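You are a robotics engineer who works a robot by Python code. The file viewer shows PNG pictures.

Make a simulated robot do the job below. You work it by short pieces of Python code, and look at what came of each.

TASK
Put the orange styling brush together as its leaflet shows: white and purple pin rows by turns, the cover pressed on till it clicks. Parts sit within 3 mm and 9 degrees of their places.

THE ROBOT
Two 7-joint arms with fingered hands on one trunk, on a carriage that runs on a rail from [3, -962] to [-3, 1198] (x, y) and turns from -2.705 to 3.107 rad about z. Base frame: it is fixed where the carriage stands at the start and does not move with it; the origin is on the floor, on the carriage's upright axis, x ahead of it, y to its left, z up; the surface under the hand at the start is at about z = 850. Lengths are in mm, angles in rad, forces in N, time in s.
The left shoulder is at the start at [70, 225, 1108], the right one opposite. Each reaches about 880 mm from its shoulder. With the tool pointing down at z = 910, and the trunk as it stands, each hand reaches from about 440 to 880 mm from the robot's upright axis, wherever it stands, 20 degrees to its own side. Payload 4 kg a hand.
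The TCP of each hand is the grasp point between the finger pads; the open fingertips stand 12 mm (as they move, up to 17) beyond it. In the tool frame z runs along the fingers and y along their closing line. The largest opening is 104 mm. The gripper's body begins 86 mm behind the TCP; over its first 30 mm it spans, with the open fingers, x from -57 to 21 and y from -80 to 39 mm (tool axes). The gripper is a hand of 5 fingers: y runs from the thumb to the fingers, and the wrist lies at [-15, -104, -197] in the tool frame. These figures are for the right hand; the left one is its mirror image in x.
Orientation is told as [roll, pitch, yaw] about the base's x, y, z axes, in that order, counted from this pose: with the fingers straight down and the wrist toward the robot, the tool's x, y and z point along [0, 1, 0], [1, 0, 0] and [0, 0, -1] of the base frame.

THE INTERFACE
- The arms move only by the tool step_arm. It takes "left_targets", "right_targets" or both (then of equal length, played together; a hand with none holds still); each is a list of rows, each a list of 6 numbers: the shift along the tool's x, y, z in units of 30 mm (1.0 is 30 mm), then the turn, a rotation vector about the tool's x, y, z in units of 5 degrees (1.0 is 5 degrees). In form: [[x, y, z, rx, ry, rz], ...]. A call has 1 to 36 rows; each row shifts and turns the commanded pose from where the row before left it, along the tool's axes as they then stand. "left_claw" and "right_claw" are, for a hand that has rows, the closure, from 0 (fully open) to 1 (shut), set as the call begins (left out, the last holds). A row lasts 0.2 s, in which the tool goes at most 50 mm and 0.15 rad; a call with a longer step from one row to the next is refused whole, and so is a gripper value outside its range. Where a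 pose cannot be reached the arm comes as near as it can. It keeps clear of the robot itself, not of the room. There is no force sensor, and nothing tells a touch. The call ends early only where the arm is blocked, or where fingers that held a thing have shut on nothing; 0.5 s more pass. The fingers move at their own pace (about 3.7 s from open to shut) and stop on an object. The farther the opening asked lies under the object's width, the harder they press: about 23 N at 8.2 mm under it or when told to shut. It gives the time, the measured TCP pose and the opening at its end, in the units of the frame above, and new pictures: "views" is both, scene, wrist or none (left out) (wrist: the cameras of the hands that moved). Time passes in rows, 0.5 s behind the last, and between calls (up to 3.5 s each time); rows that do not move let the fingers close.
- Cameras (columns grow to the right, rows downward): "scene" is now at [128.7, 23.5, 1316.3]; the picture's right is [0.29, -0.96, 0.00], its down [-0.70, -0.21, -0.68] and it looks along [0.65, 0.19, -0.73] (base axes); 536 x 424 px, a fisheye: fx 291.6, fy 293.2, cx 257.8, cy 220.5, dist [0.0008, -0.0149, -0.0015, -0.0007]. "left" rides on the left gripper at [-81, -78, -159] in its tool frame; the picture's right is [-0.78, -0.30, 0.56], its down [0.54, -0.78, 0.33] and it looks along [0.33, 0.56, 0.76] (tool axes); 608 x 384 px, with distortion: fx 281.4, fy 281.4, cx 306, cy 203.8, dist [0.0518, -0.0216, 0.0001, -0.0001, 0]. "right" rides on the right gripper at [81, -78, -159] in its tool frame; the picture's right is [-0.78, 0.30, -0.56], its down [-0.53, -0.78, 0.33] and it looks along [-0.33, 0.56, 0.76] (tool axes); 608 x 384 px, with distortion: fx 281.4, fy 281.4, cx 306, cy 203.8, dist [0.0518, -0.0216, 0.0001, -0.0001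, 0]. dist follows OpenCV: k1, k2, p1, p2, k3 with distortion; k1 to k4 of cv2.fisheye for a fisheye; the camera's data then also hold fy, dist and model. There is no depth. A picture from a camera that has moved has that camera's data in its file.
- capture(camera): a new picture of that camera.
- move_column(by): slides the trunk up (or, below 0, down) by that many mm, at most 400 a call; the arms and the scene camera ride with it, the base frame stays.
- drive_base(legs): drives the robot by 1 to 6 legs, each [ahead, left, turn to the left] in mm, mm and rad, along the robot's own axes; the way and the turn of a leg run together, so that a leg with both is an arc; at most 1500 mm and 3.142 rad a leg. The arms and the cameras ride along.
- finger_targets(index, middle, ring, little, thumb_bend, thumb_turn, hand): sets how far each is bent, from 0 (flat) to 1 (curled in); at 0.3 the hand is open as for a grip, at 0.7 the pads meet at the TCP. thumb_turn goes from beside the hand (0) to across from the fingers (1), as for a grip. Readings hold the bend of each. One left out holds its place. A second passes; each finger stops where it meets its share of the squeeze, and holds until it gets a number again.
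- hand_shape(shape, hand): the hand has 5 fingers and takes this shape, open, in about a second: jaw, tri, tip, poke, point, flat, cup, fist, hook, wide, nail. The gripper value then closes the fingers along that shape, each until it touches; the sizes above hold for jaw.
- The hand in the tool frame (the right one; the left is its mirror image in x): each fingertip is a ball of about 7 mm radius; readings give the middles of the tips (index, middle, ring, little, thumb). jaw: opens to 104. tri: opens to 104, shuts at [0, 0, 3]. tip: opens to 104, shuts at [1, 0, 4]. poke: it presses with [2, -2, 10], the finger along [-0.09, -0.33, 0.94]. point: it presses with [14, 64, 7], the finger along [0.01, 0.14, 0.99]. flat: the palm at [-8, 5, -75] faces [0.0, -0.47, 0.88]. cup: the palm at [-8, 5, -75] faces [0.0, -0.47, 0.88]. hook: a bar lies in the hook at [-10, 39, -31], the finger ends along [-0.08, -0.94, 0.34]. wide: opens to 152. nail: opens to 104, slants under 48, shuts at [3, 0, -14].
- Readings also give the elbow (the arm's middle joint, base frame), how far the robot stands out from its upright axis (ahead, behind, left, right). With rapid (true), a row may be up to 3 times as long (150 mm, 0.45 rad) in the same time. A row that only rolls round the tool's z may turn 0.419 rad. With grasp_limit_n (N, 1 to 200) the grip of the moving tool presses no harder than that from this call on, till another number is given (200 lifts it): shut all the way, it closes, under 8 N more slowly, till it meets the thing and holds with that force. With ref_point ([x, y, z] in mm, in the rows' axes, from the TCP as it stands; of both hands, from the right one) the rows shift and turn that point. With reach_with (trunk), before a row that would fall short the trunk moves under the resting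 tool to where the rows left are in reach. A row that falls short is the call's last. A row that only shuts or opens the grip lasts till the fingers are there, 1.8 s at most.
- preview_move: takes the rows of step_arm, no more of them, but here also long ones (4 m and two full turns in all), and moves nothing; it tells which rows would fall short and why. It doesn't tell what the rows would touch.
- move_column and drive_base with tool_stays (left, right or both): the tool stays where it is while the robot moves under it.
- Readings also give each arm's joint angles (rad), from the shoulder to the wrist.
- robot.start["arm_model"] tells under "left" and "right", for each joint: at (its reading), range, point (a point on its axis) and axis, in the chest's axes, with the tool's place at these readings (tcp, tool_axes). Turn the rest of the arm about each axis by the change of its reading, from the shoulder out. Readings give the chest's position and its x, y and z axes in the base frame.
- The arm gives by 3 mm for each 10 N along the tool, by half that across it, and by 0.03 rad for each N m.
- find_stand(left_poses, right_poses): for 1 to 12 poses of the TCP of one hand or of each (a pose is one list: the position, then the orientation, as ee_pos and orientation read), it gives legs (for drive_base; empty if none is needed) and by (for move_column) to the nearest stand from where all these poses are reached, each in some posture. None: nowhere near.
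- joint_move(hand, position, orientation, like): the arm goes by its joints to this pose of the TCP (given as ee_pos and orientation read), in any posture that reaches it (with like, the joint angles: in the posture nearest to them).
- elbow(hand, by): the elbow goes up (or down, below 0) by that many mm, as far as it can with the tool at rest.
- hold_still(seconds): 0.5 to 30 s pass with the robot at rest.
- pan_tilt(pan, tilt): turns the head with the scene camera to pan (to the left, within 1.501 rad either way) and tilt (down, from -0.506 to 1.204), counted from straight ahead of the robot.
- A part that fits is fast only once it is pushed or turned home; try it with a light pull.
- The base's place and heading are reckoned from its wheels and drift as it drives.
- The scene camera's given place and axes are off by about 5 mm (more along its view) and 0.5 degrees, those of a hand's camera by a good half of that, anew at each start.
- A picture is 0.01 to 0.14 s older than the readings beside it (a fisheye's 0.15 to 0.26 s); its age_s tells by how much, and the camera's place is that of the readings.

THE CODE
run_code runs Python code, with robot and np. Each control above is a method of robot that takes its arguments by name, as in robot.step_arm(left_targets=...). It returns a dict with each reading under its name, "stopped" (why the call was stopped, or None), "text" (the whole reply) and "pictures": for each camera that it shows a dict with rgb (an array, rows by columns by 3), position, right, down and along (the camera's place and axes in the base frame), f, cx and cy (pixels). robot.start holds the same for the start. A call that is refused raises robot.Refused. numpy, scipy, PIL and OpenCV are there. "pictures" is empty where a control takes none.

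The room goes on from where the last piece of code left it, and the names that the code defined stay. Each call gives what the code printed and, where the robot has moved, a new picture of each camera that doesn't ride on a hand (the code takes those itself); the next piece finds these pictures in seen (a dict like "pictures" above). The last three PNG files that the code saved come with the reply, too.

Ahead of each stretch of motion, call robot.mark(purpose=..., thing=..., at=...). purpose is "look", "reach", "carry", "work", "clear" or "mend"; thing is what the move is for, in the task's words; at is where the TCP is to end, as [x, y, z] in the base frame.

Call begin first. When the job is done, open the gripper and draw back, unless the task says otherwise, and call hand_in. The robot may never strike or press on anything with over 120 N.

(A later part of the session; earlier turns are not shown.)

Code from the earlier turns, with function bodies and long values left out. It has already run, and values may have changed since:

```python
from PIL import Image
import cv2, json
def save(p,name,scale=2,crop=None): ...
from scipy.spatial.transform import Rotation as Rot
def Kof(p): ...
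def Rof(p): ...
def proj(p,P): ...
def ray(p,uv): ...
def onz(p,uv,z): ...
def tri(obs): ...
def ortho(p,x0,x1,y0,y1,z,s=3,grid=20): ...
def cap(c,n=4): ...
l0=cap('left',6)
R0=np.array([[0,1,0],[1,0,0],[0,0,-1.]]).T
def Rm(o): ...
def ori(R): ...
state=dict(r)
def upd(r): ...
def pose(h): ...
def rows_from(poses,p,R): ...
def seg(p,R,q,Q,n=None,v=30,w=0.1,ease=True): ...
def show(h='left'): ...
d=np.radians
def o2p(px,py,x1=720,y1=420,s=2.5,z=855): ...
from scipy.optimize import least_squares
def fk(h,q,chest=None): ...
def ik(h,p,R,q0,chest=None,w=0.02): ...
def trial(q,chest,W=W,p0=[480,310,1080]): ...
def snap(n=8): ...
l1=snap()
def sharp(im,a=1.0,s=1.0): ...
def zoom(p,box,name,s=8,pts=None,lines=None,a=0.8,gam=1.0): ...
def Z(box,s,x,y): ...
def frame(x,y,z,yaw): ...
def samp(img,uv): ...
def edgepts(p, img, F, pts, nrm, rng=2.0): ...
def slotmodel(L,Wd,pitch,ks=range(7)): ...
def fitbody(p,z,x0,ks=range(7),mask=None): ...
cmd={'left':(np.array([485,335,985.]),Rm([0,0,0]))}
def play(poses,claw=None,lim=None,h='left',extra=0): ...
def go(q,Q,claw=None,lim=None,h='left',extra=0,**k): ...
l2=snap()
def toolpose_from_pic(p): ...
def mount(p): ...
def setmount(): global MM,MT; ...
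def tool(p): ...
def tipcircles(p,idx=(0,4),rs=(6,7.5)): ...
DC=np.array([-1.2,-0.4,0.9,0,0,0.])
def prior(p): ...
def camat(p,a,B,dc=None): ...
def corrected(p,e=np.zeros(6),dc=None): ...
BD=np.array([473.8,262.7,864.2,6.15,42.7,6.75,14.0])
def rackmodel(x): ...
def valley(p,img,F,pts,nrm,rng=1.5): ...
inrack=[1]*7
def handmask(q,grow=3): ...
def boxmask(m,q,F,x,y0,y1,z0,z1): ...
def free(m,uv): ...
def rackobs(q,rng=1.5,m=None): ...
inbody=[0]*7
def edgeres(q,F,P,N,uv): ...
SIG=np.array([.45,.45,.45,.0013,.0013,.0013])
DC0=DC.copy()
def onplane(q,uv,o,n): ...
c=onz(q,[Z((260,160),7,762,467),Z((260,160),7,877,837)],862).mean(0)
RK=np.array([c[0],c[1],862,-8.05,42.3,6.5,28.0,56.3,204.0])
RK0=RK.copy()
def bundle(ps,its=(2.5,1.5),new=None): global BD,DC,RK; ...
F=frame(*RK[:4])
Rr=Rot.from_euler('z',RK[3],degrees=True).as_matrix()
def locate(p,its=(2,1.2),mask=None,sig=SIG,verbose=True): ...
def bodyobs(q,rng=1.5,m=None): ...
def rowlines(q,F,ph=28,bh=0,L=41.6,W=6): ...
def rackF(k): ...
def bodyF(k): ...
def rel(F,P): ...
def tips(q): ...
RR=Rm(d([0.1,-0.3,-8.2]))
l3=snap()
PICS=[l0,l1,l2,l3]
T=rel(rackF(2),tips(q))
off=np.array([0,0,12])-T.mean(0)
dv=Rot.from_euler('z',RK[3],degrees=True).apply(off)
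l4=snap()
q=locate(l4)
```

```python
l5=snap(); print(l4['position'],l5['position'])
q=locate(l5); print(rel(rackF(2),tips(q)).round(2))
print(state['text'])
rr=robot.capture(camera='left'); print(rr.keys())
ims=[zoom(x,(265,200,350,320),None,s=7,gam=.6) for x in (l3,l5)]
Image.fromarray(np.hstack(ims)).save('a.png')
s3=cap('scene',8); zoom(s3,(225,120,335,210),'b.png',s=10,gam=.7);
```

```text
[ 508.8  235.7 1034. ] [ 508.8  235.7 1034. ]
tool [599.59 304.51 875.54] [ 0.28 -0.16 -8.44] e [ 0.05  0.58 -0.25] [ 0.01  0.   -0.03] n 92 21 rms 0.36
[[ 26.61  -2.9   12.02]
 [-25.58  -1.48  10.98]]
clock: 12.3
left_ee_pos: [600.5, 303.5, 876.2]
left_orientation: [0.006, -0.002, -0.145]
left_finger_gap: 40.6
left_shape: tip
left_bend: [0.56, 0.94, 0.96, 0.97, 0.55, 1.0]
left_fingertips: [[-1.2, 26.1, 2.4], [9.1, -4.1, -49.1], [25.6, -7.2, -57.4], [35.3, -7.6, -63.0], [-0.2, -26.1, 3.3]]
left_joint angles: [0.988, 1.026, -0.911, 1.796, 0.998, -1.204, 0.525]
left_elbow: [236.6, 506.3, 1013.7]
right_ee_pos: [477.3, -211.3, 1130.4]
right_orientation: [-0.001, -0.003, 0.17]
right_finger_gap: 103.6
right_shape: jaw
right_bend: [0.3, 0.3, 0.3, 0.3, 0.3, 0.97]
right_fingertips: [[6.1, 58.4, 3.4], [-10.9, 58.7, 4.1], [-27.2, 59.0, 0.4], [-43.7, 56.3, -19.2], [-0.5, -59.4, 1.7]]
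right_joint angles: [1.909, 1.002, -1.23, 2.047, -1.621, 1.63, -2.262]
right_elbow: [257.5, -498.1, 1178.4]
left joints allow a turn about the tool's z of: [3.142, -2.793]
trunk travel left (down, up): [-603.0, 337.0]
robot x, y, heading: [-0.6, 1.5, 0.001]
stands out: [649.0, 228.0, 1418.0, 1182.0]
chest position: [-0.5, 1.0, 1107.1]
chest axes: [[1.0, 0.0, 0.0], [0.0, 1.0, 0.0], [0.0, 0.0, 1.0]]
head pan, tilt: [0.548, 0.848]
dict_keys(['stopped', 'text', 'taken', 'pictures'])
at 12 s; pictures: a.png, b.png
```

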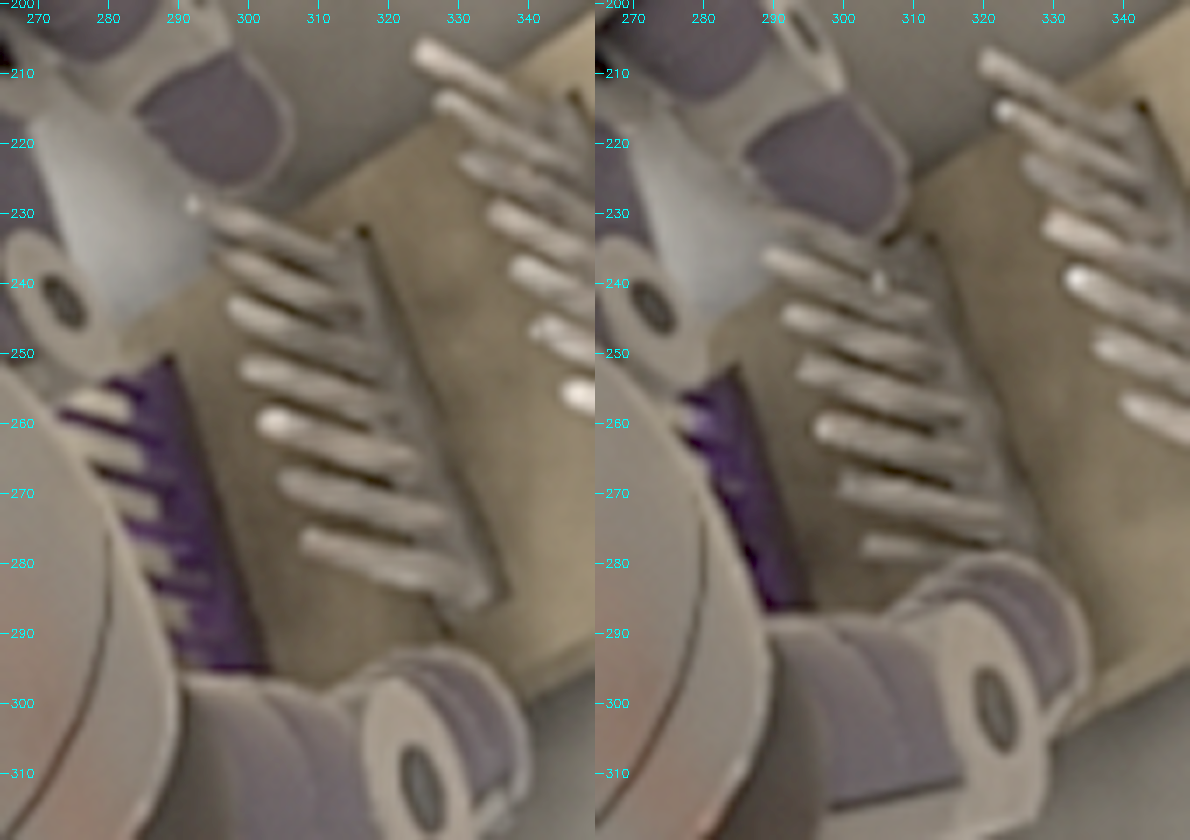

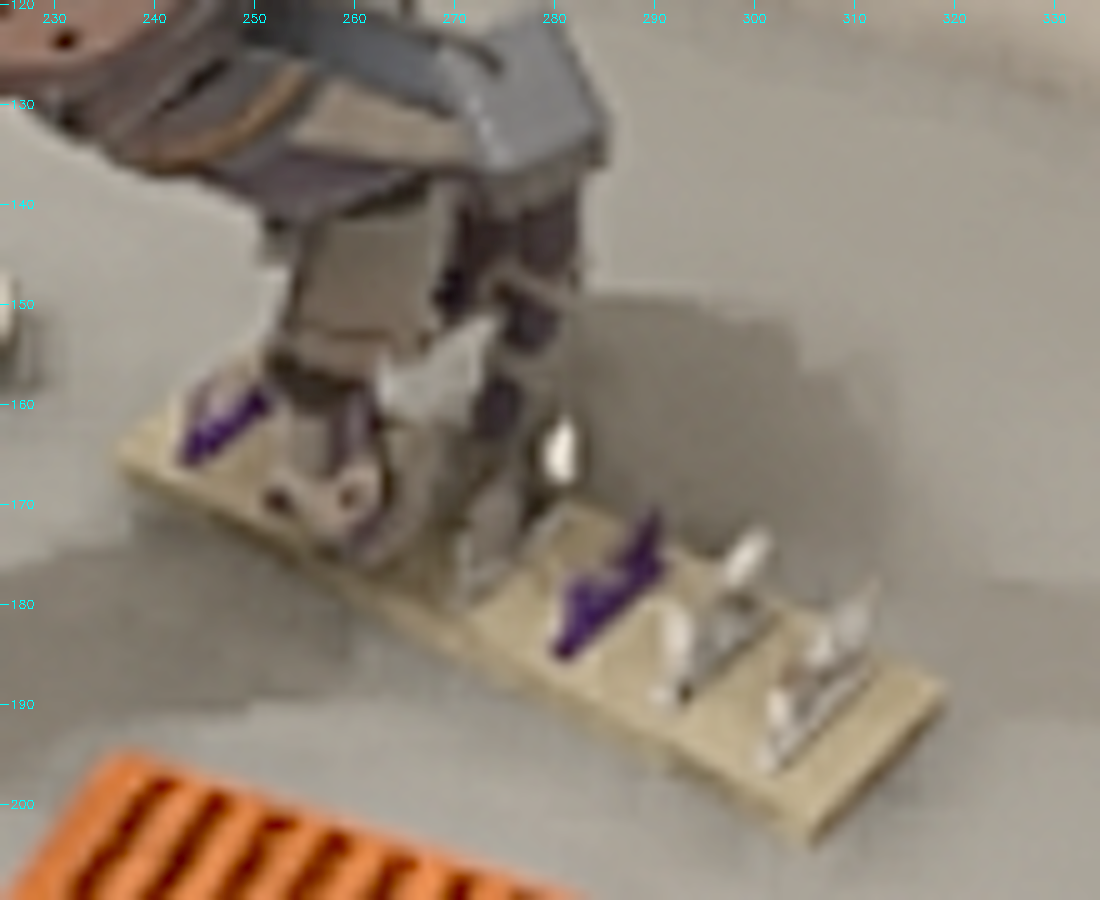

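```python
dv=Rot.from_euler('z',RK[3],degrees=True).apply([-0.4,1.6,0.3])
play([(cmd['left'][0]+dv,Rm(d([0,-0.25,-7.9])))],claw=0.53,extra=1)
l6=snap(); q=locate(l6); print(rel(rackF(2),tips(q)).round(2),rel(rackF(2),q['tool'][0]).round(2))
zoom(q,(260,180,420,330),'a.png',s=8,lines=tipcircles(q)+rowlines(q,rackF(2)),gam=.7);
```

```text
t 12.9 stop None pos [598.9, 307.1, 876.2] err [-0.9, 1.2, 0.0] [-0.04, -0.26, -0.01] gap 47.3 tips [[0.4, 31.9, 3.9], [-0.1, -32.0, 3.1]]
  !! left joints allow a turn about the tool's z of [3.142, -2.793]
tool [599.8  306.09 875.6 ] [-0.08 -0.46 -7.88] e [ 0.67 -0.27 -0.36] [-0.   -0.01  0.02] n 95 20 rms 0.38
[[ 32.43   0.55  10.77]
 [-31.47  -0.06  11.06]] [[ 0.5   0.1  14.42]]
at 13 s; pictures: scene, a.png
```

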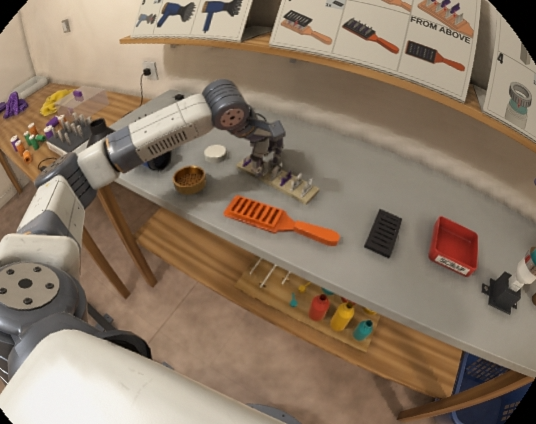

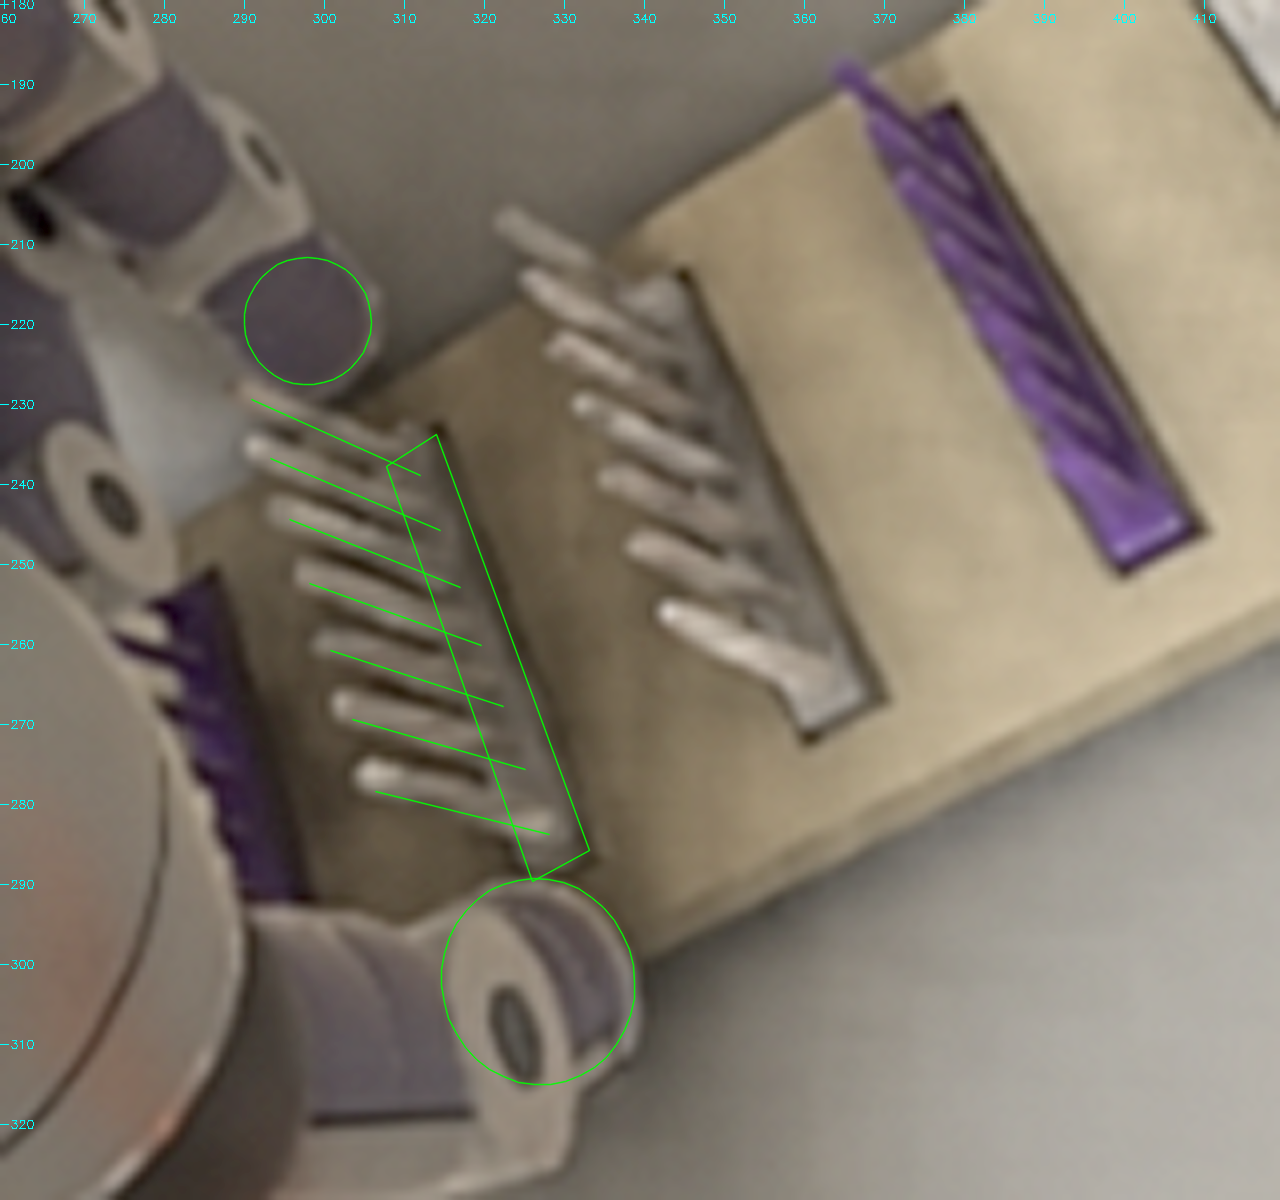

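```python
play([],claw=1.0,lim=6,extra=1)
l7=snap(); q=locate(l7); print(rel(rackF(2),tips(q)).round(2),rel(rackF(2),q['tool'][0]).round(2))
zoom(q,(260,180,420,330),'a.png',s=8,lines=tipcircles(q)+rowlines(q,rackF(2)),gam=.7); show()
```

```text
t 14.3 stop None pos [599.0, 306.8, 876.1] err [-0.8, 0.9, -0.1] [-0.04, -0.26, -0.12] gap 33.0 tips [[-0.3, 24.1, 4.2], [-0.1, -25.1, 3.0]]
  !! left joints allow a turn about the tool's z of [3.142, -2.793]
tool [599.9  305.88 875.65] [-0.08 -0.46 -7.94] e [ 0.7  -0.28 -0.24] [ 0.   -0.01  0.01] n 91 20 rms 0.38
[[ 24.76  -0.39  10.46]
 [-24.45  -0.23  11.26]] [[ 0.63 -0.1  14.47]]
t 14.3 stopped None
  ee_pos [599.0, 306.8, 876.1]
  orientation [0.0, -0.009, -0.14]
  finger_gap 33.0
  bend [0.56, 0.96, 0.98, 0.99, 0.58, 1.0]
  fingertips [[-0.3, 24.1, 4.2], [8.6, -4.5, -52.1], [25.3, -6.7, -60.2], [36.4, -7.3, -66.2], [-0.1, -25.1, 3.0]]
  joint angles [0.983, 1.031, -0.908, 1.798, 0.997, -1.197, 0.534]
  elbow [231.6, 510.4, 1014.0]
at 14 s; pictures: scene, a.png
```

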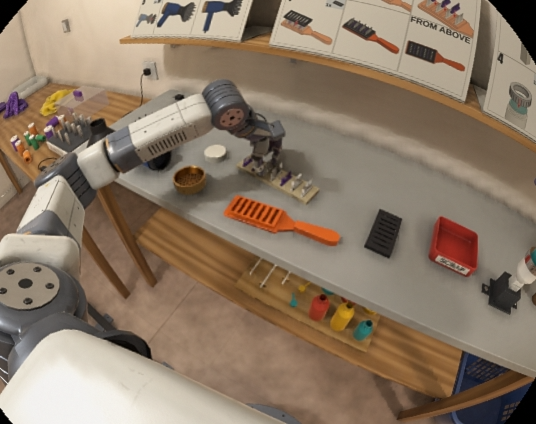

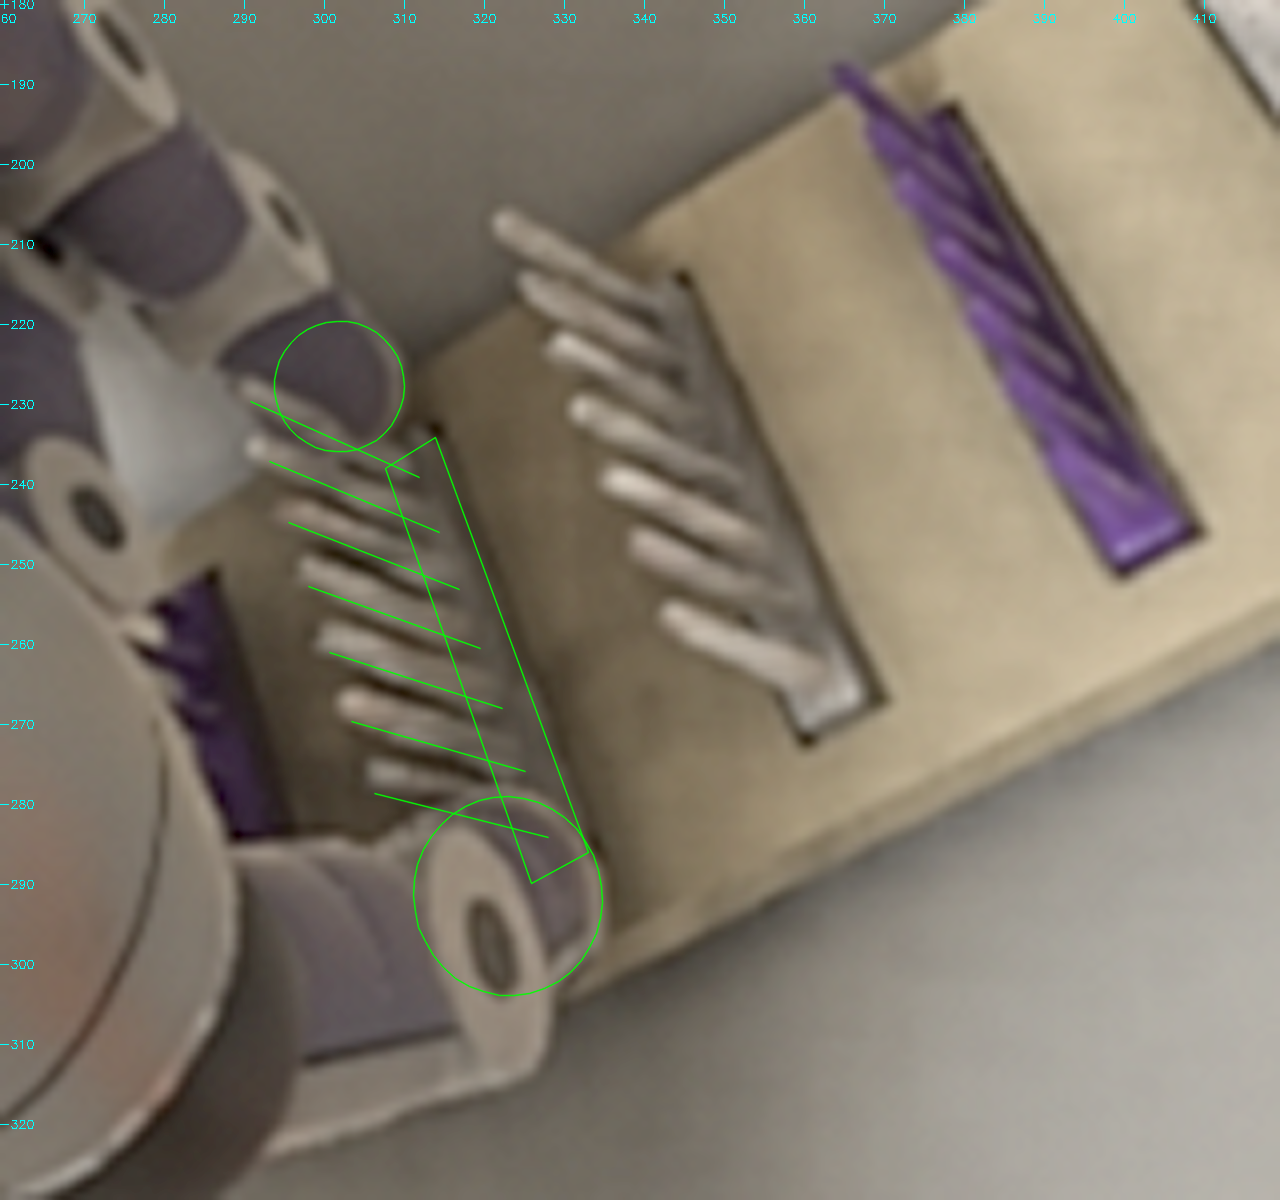

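```python
tg=bodyF(0)([0,0,15])[0]; print(tg)
robot.mark(purpose="carry",thing="first white pin row",at=tg.round(1).tolist())
p,R=cmd['left']
play([(p+[0,0,z],R) for z in (3,9,17,25)]); inrack[2]=0
def heldmask(m,q):
    a,B=q['tool']; F=lambda P: a+np.array(P,float)@(B@R0.T).T
    boxmask(m,q,F,23,-5,5,-30,16)
l8=snap(); q=locate(l8,mask=heldmask)
def heldF(q,h):
    a,B=q['tool']; M=B@R0.T; Rh=Rot.from_rotvec(d(h[3:6])).as_matrix()
    return lambda P: a+((np.atleast_2d(np.array(P,float))-[0,0,11])@Rh.T+[0,0,11]+np.array(h[:3]))@M.T
H=np.array([.6,.1,-14.5,0,.4,0])
zoom(q,(260,190,400,320),'a.png',s=9,gam=.7);
zoom(q,(260,190,400,320),'b.png',s=9,lines=rowlines(q,heldF(q,H),bh=8),gam=.7);
```

```text
[469.1573436  303.67293479 878.66169225]
t 15.6 stop None pos [599.2, 306.2, 901.3] err [-0.6, 0.3, 0.1] [-0.04, -0.26, -0.01] gap 34.0 tips [[-0.3, 24.1, 4.2], [-0.1, -25.1, 3.0]]
  !! left joints allow a turn about the tool's z of [2.967, -2.793]
tool [599.68 306.27 900.42] [-0.08 -0.49 -7.94] e [ 0.12  0.2  -0.39] [0.   0.   0.01] n 87 26 rms 0.3
at 16 s; pictures: scene, a.png, b.png
```

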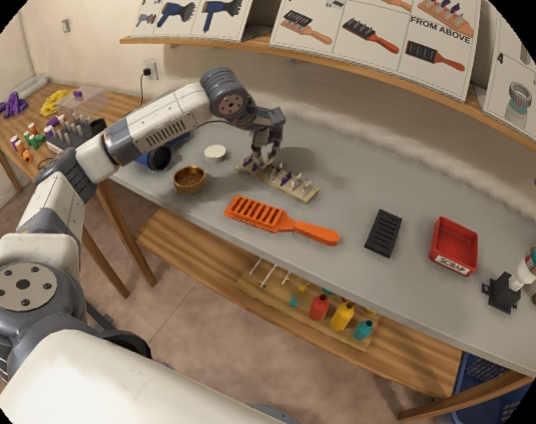

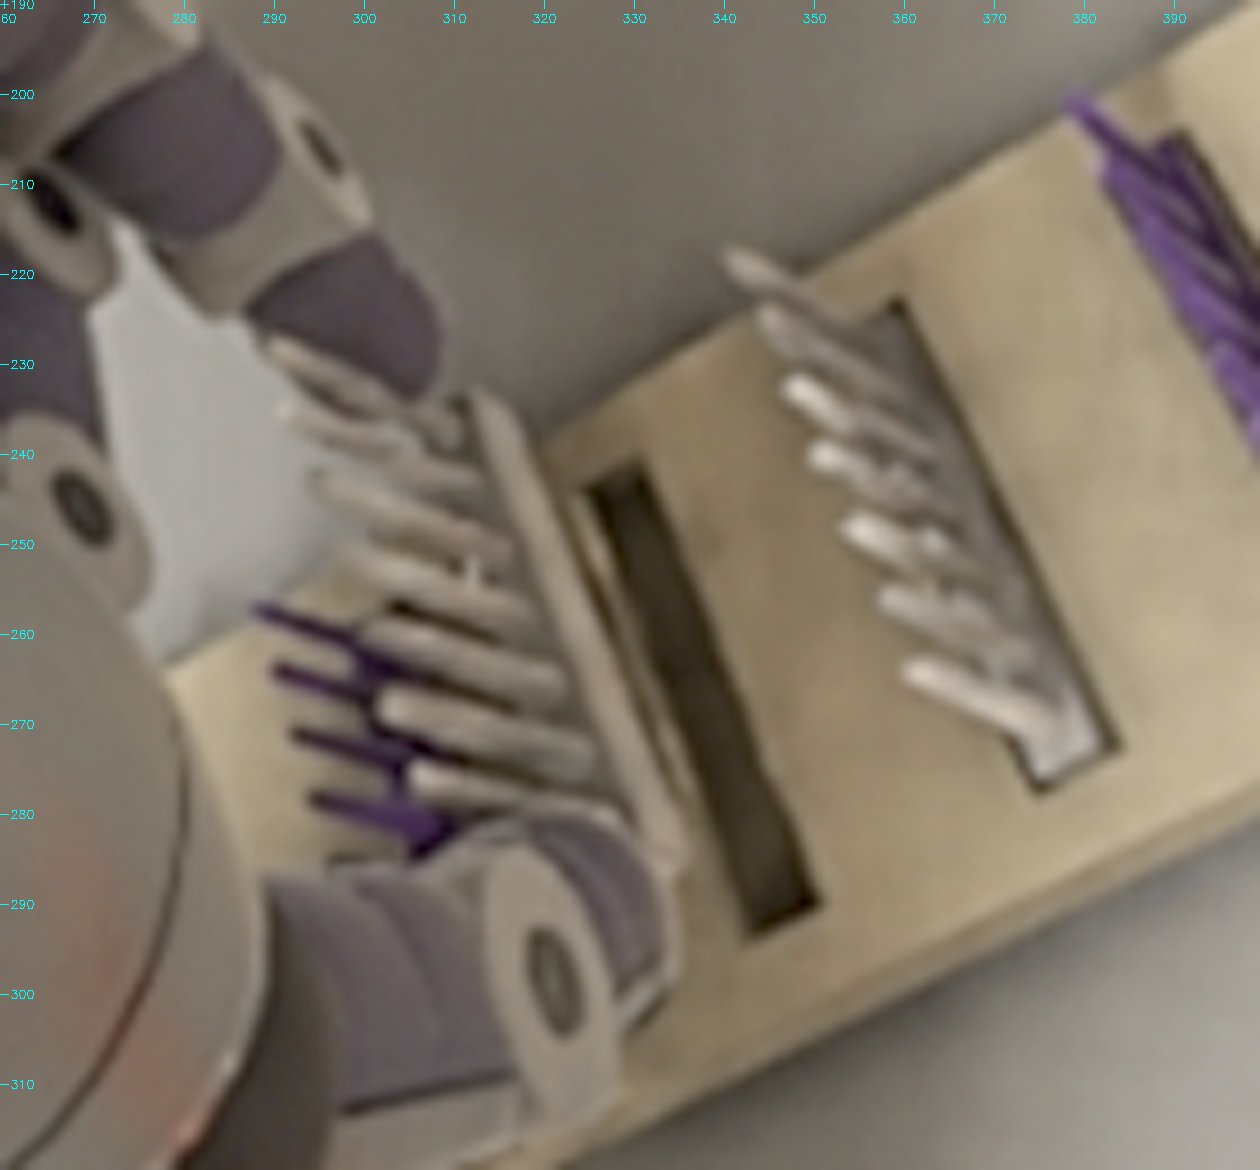

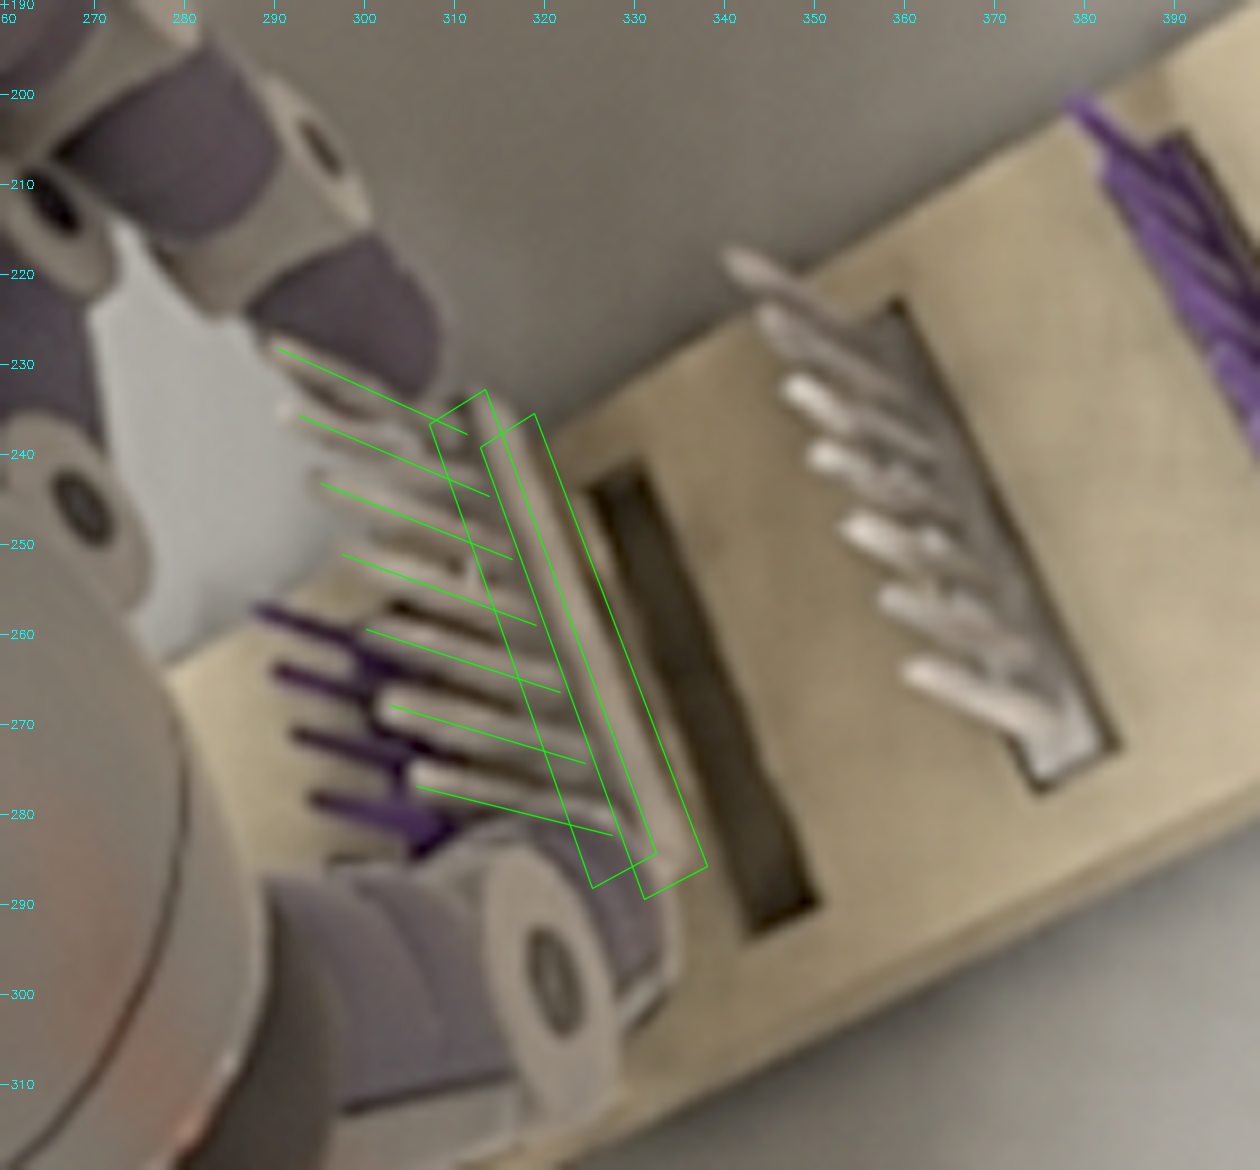

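```python
def barrel(q,h,k,bh=6):
    F=heldF(q,h); E=rel(bodyF(k),F([[20,0,-bh],[-20,0,-bh],[0,0,20]]))
    c=(E[0]+E[1])/2
    return c, np.degrees(np.array([-(E[2,1]-c[1])/(20+bh),-(E[0,2]-E[1,2])/40,(E[0,1]-E[1,1])/40]))
tg=bodyF(0)([-.6,-.1,14.5+11])[0]
p,R=cmd['left']; Q=Rm(d([0,-0.25,6.2]))
ps=seg(p,R,tg,Q,n=7); ps=[(a+[0,0,8*np.sin(np.pi*(i+1)/7)],B) for i,(a,B) in enumerate(ps)]
play(ps,extra=1)
l9=snap(); q=locate(l9,mask=heldmask); print(barrel(q,H,0))
def slotlines(q,k,z=0): return [proj(q,bodyF(k)([[a*BD[4]/2,b*BD[5]/2,z] for a,b in[(1,1),(1,-1),(-1,-1),(-1,1),(1,1)]]))]
zoom(q,(275,205,375,310),'a.png',s=11,gam=.7);
zoom(q,(275,205,375,310),'b.png',s=11,lines=rowlines(q,heldF(q,H),bh=6)+slotlines(q,0)+slotlines(q,1),gam=.7);
zoom(q,(200,60,608,384),'c.png',s=3,pts=np.r_[l9['bo'][0][l9['bo'][1]],l9['ro'][0][l9['ro'][1]]]);
```

```text
t 17.4 stop None pos [466.4, 302.7, 888.7] err [-2.2, -0.8, -0.5] [0.29, -0.06, -0.13] gap 34.0 tips [[-0.3, 24.1, 4.2], [-0.1, -25.1, 3.0]]
  !! left joints allow a turn about the tool's z of [4.014, -1.745]
tool [466.77 302.74 888.57] [ 0.21 -0.35  6.07] e [ 0.46  0.08 -0.34] [-0.01 -0.05 -0.  ] n 62 180 rms 0.44
(array([-1.86367526, -0.49782434,  4.41682344]), array([ 0.20918871,  0.04945065, -0.15974485]))
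at 17 s; pictures: scene, a.png, b.png, c.png
```

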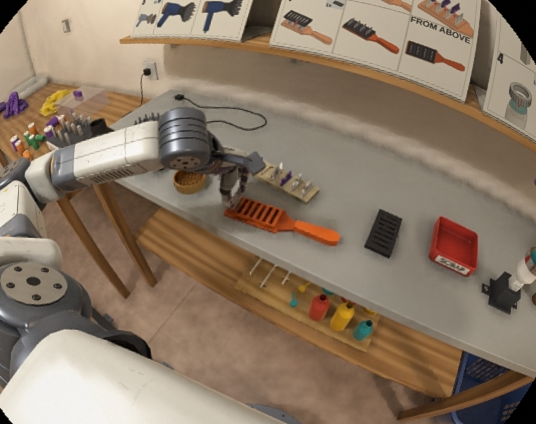

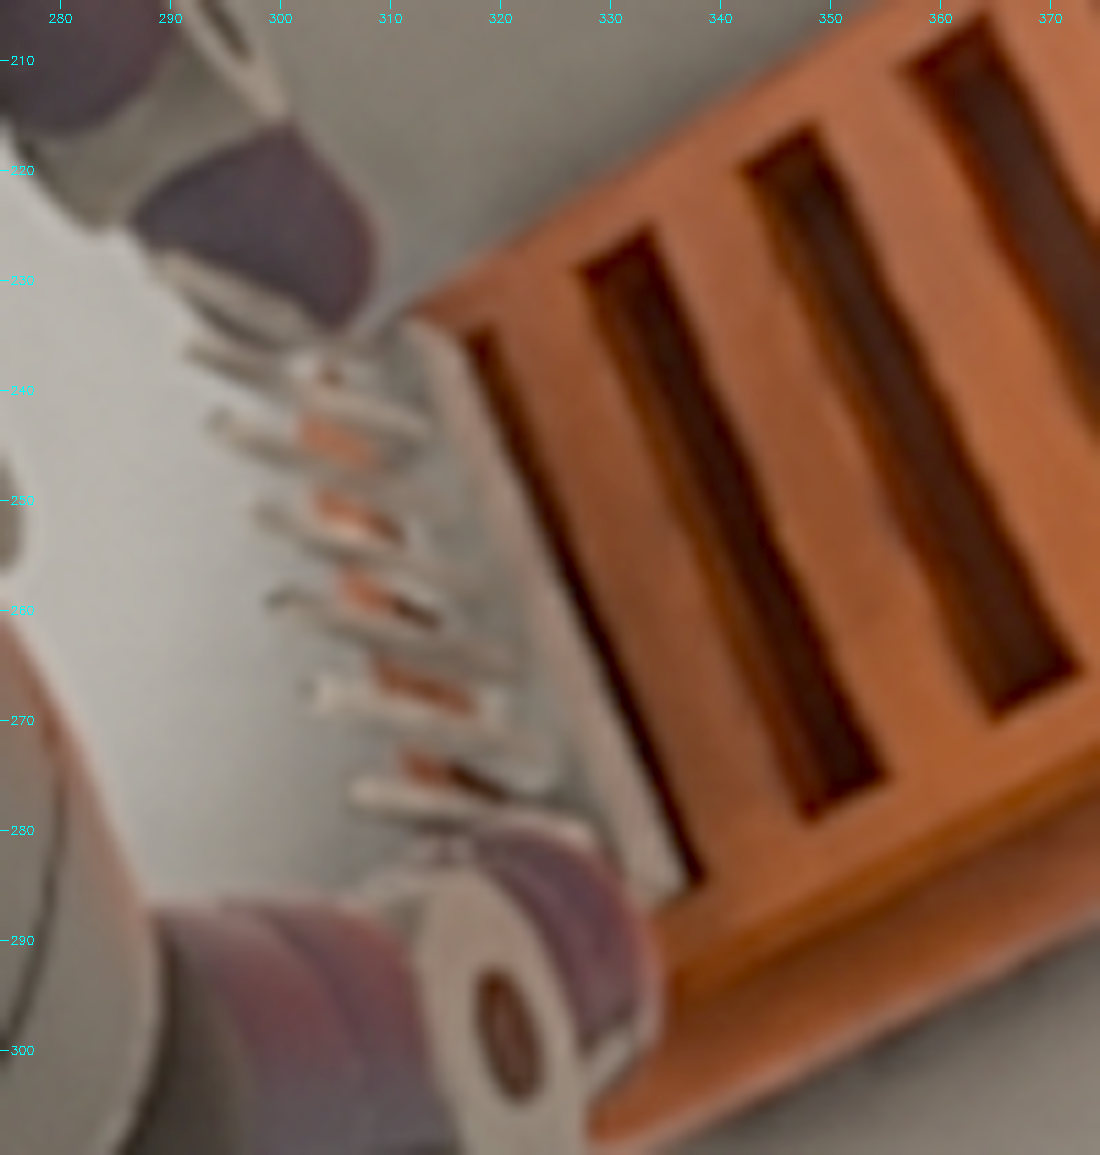

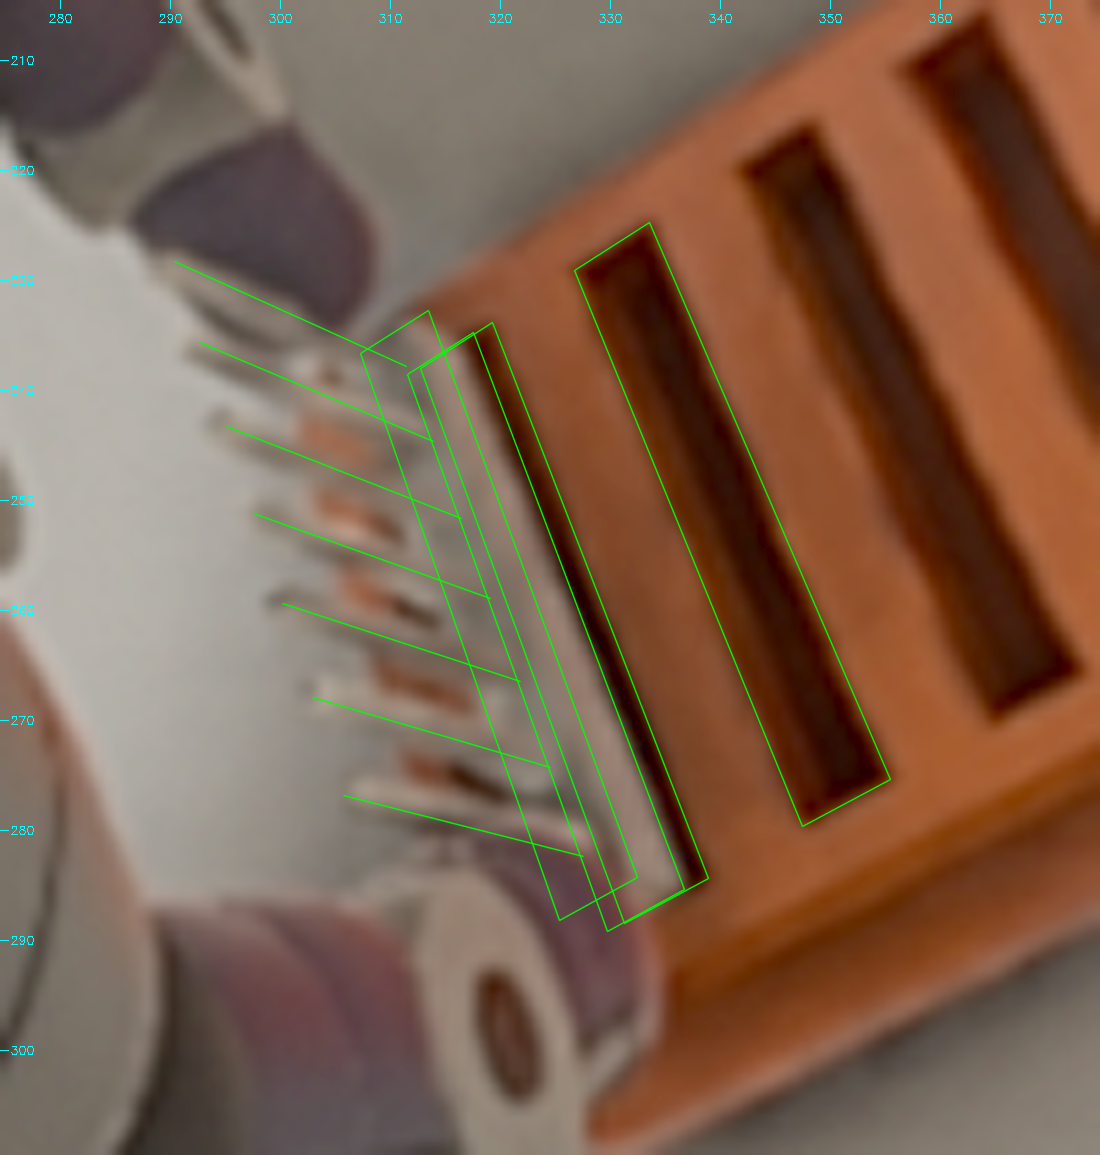

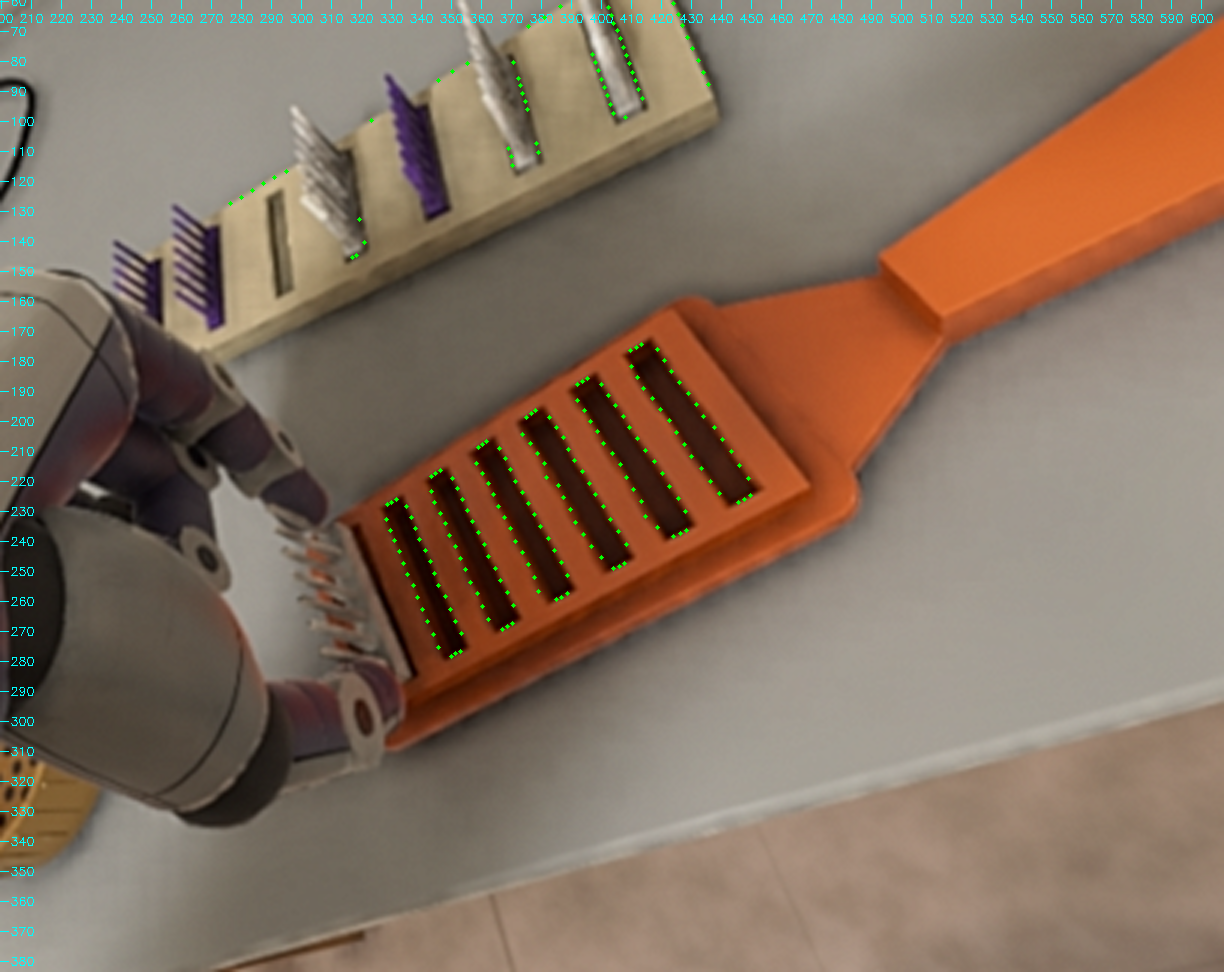

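```python
def bodyobs(q,rng=1.5,m=None):
    F=frame(*BD[:4]); P,N=slotmodel(*BD[4:7]); 
    if m is None: m=handmask(q)
    im=q['rgb'].astype(float); uv,g=edgepts(q,im[:,:,0]*.6+im[:,:,1]*.8,F,P,N,rng); ok=g>15
    v=rel(F,q['position'])-P; wall=-(v*N).sum(1)/v[:,2]
    ok&=~((wall>.15)&(N[:,1]!=0))
    for k in range(7):
        if inbody[k]: boxmask(m,q,F,20,(3-k)*14-2,(3-k)*14+2,0,29 if k%2==0 else 21); ok[30*k:30*k+30]=False
    return uv,ok&free(m,uv)
MOUNTS=[mount(p) for p in (l0,l1,l2,l3,l4,l6,l8,l9)]
print(np.mean([m[0] for m in MOUNTS],0),MT)
PICS=[l0,l1,l2,l3,l5,l6,l8,l9]
bundle(PICS,(1.2,))
q=corrected(l7,l7['e']); q=locate(l7); print(rel(rackF(2),q['tool'][0]))
q=corrected(l9,l9['e']); print(barrel(q,H,0))
zoom(q,(275,205,375,310),'b.png',s=11,lines=rowlines(q,heldF(q,H),bh=6,L=41,W=5.2)+slotlines(q,0)+slotlines(q,1),gam=.7);
q=corrected(l2,l2['e']); 
o=ortho(q,555,625,175,265,RK[2],s=12,grid=5); Image.fromarray(o).save('a.png')
```

```text
[ -80.35598063  -78.38435829 -159.01876798] [ -80.5         -78.06550144 -159.21417974]
RK [595.04, 278.14, 861.78, -8.02, 42.3, 7.27, 28.04, 56.29, 204.22] 
BD [473.46, 261.74, 864.32, 6.21, 42.62, 6.63, 14.0] 
DC [-0.79 -0.22  0.19] [ 0.11 -0.2   0.01] rms 0.35
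[ 0.08  0.   -0.07] [ 0.01 -0.01  0.04] 33 162
[-0.26 -0.09 -0.43] [0.03 0.04 0.06] 84 186
[-0.08 -0.16  0.25] [-0.01  0.01 -0.06] 97 32
[-0.32  0.03  0.77] [-0.03  0.   -0.03] 86 22
[-0.14  0.46 -0.12] [ 0.    0.   -0.03] 86 21
[ 0.48 -0.4  -0.19] [-0.   -0.    0.03] 87 20
[-0.06  0.09 -0.24] [0.   0.   0.01] 86 26
[0.31 0.05 0.04] [-0.01 -0.04 -0.01] 61 132
tool [599.69 305.74 875.82] [-0.08 -0.47 -7.93] e [ 0.5  -0.41 -0.07] [-0.01 -0.01  0.03] n 85 19 rms 0.32
[[ 0.75178579 -0.05490736 14.04266012]]
(array([-1.75336466, -0.36224976,  4.14090801]), array([ 0.21512579,  0.06321573, -0.14618111]))
at 17 s; pictures: b.png, a.png
```

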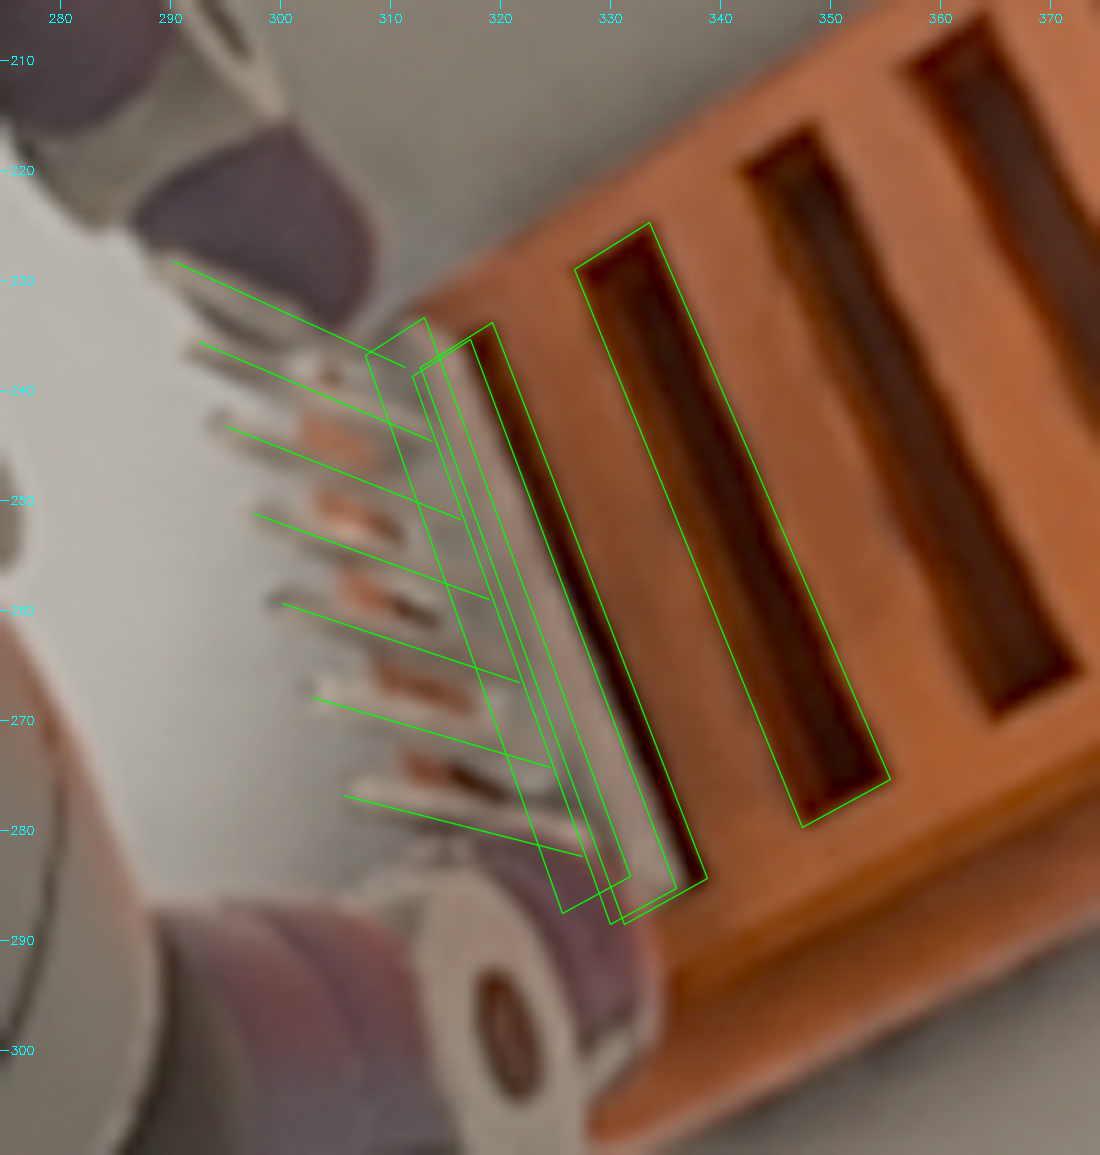

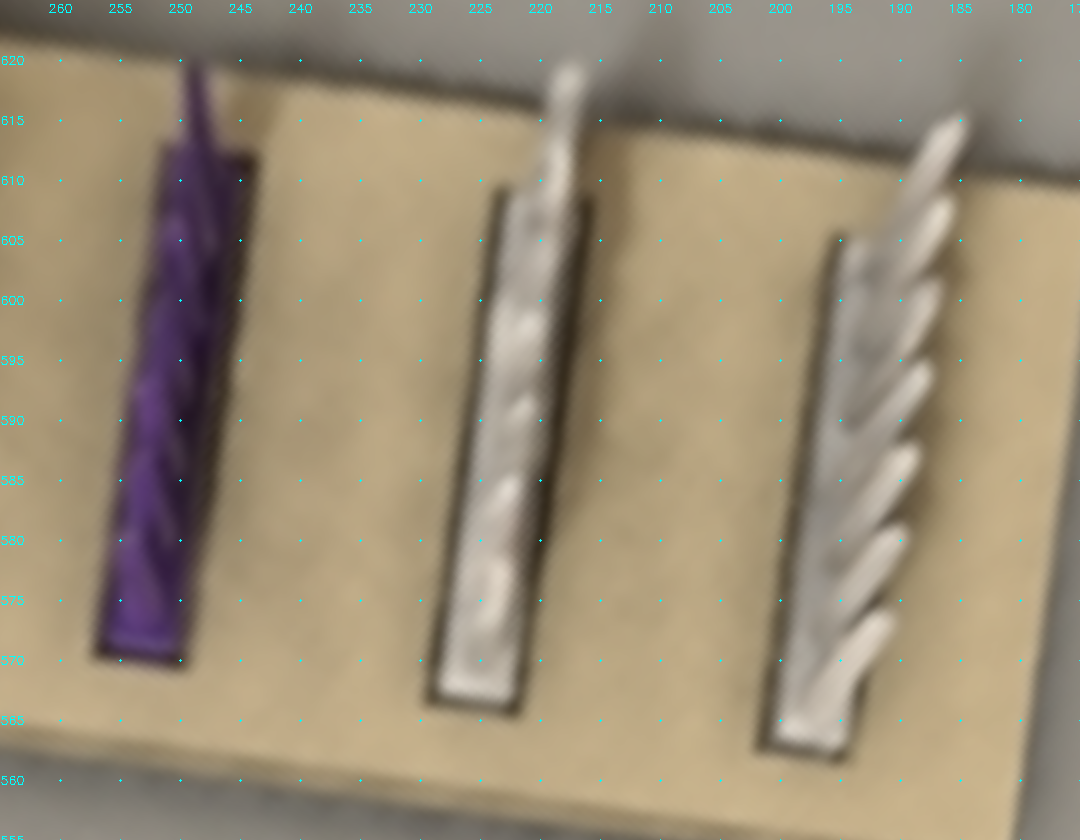

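```python
l10=snap(16); q=locate(l10,mask=heldmask)
H=np.array([.5,.1,-14.05,0,.47,0]); print(barrel(q,H,0))
def sideview(q,F,y=-3,x0=-26,x1=26,z0=-14,z1=34,s=16):
    xs=x1-(np.arange(int((x1-x0)*s))+.5)/s; zs=z1-(np.arange(int((z1-z0)*s))+.5)/s
    Zz,X=np.meshgrid(zs,xs[::-1],indexing='ij')
    uv=proj(q,F(np.c_[X.ravel(),np.full(X.size,y),Zz.ravel()])).astype(np.float32)
    im=cv2.remap(sharp(q['rgb'],.6),uv[:,0].reshape(X.shape),uv[:,1].reshape(X.shape),cv2.INTER_CUBIC)
    im=np.clip(im*1.4,0,255).astype(np.uint8)
    for x in list(range(-18,19,6))+[-21,21]:
        for z in ([-6,0] if abs(x)==21 else [-6,0]): cv2.circle(im,(int((x-x0)*s),int((z1-z)*s)),2,(0,255,0),-1)
    return im
q8=corrected(l8,l8['e'])
Image.fromarray(np.hstack([sideview(q,heldF(q,H)),sideview(q8,heldF(q8,H))])).save('a.png')
for qq in (q,q8):
  F=heldF(qq,H)
  for xs in (np.linspace(-19,-8,12),np.linspace(8,19,12)):
    zs=np.arange(-12,4,.1); v=np.array([samp(qq['rgb'][:,:,1].astype(float),proj(qq,F([[x,-3,z] for x in xs]))).mean() for z in zs]); g=np.gradient(v)
    print('bottom',zs[(zs>-8)][g[(zs>-8)].argmax()].round(2),'top',zs[zs>-3][g[zs>-3].argmin()].round(2))
  xs=np.arange(-24,24,.1); v=np.array([samp(qq['rgb'][:,:,2].astype(float),proj(qq,F([[x,-3,z] for z in (-1.5,-2.5,-3.5)]))).mean() for x in xs]); g=np.gradient(v)
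  print('ends',xs[xs<-18][g[xs<-18].argmax()].round(2),xs[xs>18][g[xs>18].argmin()].round(2))
```

```text
tool [466.63 302.72 888.97] [ 0.22 -0.34  6.06] e [0.31 0.06 0.05] [-0.01 -0.04 -0.01] n 60 132 rms 0.42
(array([-1.88016001, -0.35275751,  4.6048958 ]), array([ 0.21809422,  0.13286587, -0.14297803]))
bottom -6.8 top 0.4
bottom -3.9 top 3.3
ends -21.9 18.6
bottom -6.0 top 0.7
bottom -4.3 top 2.9
ends -22.1 20.2
at 17 s; pictures: a.png
```

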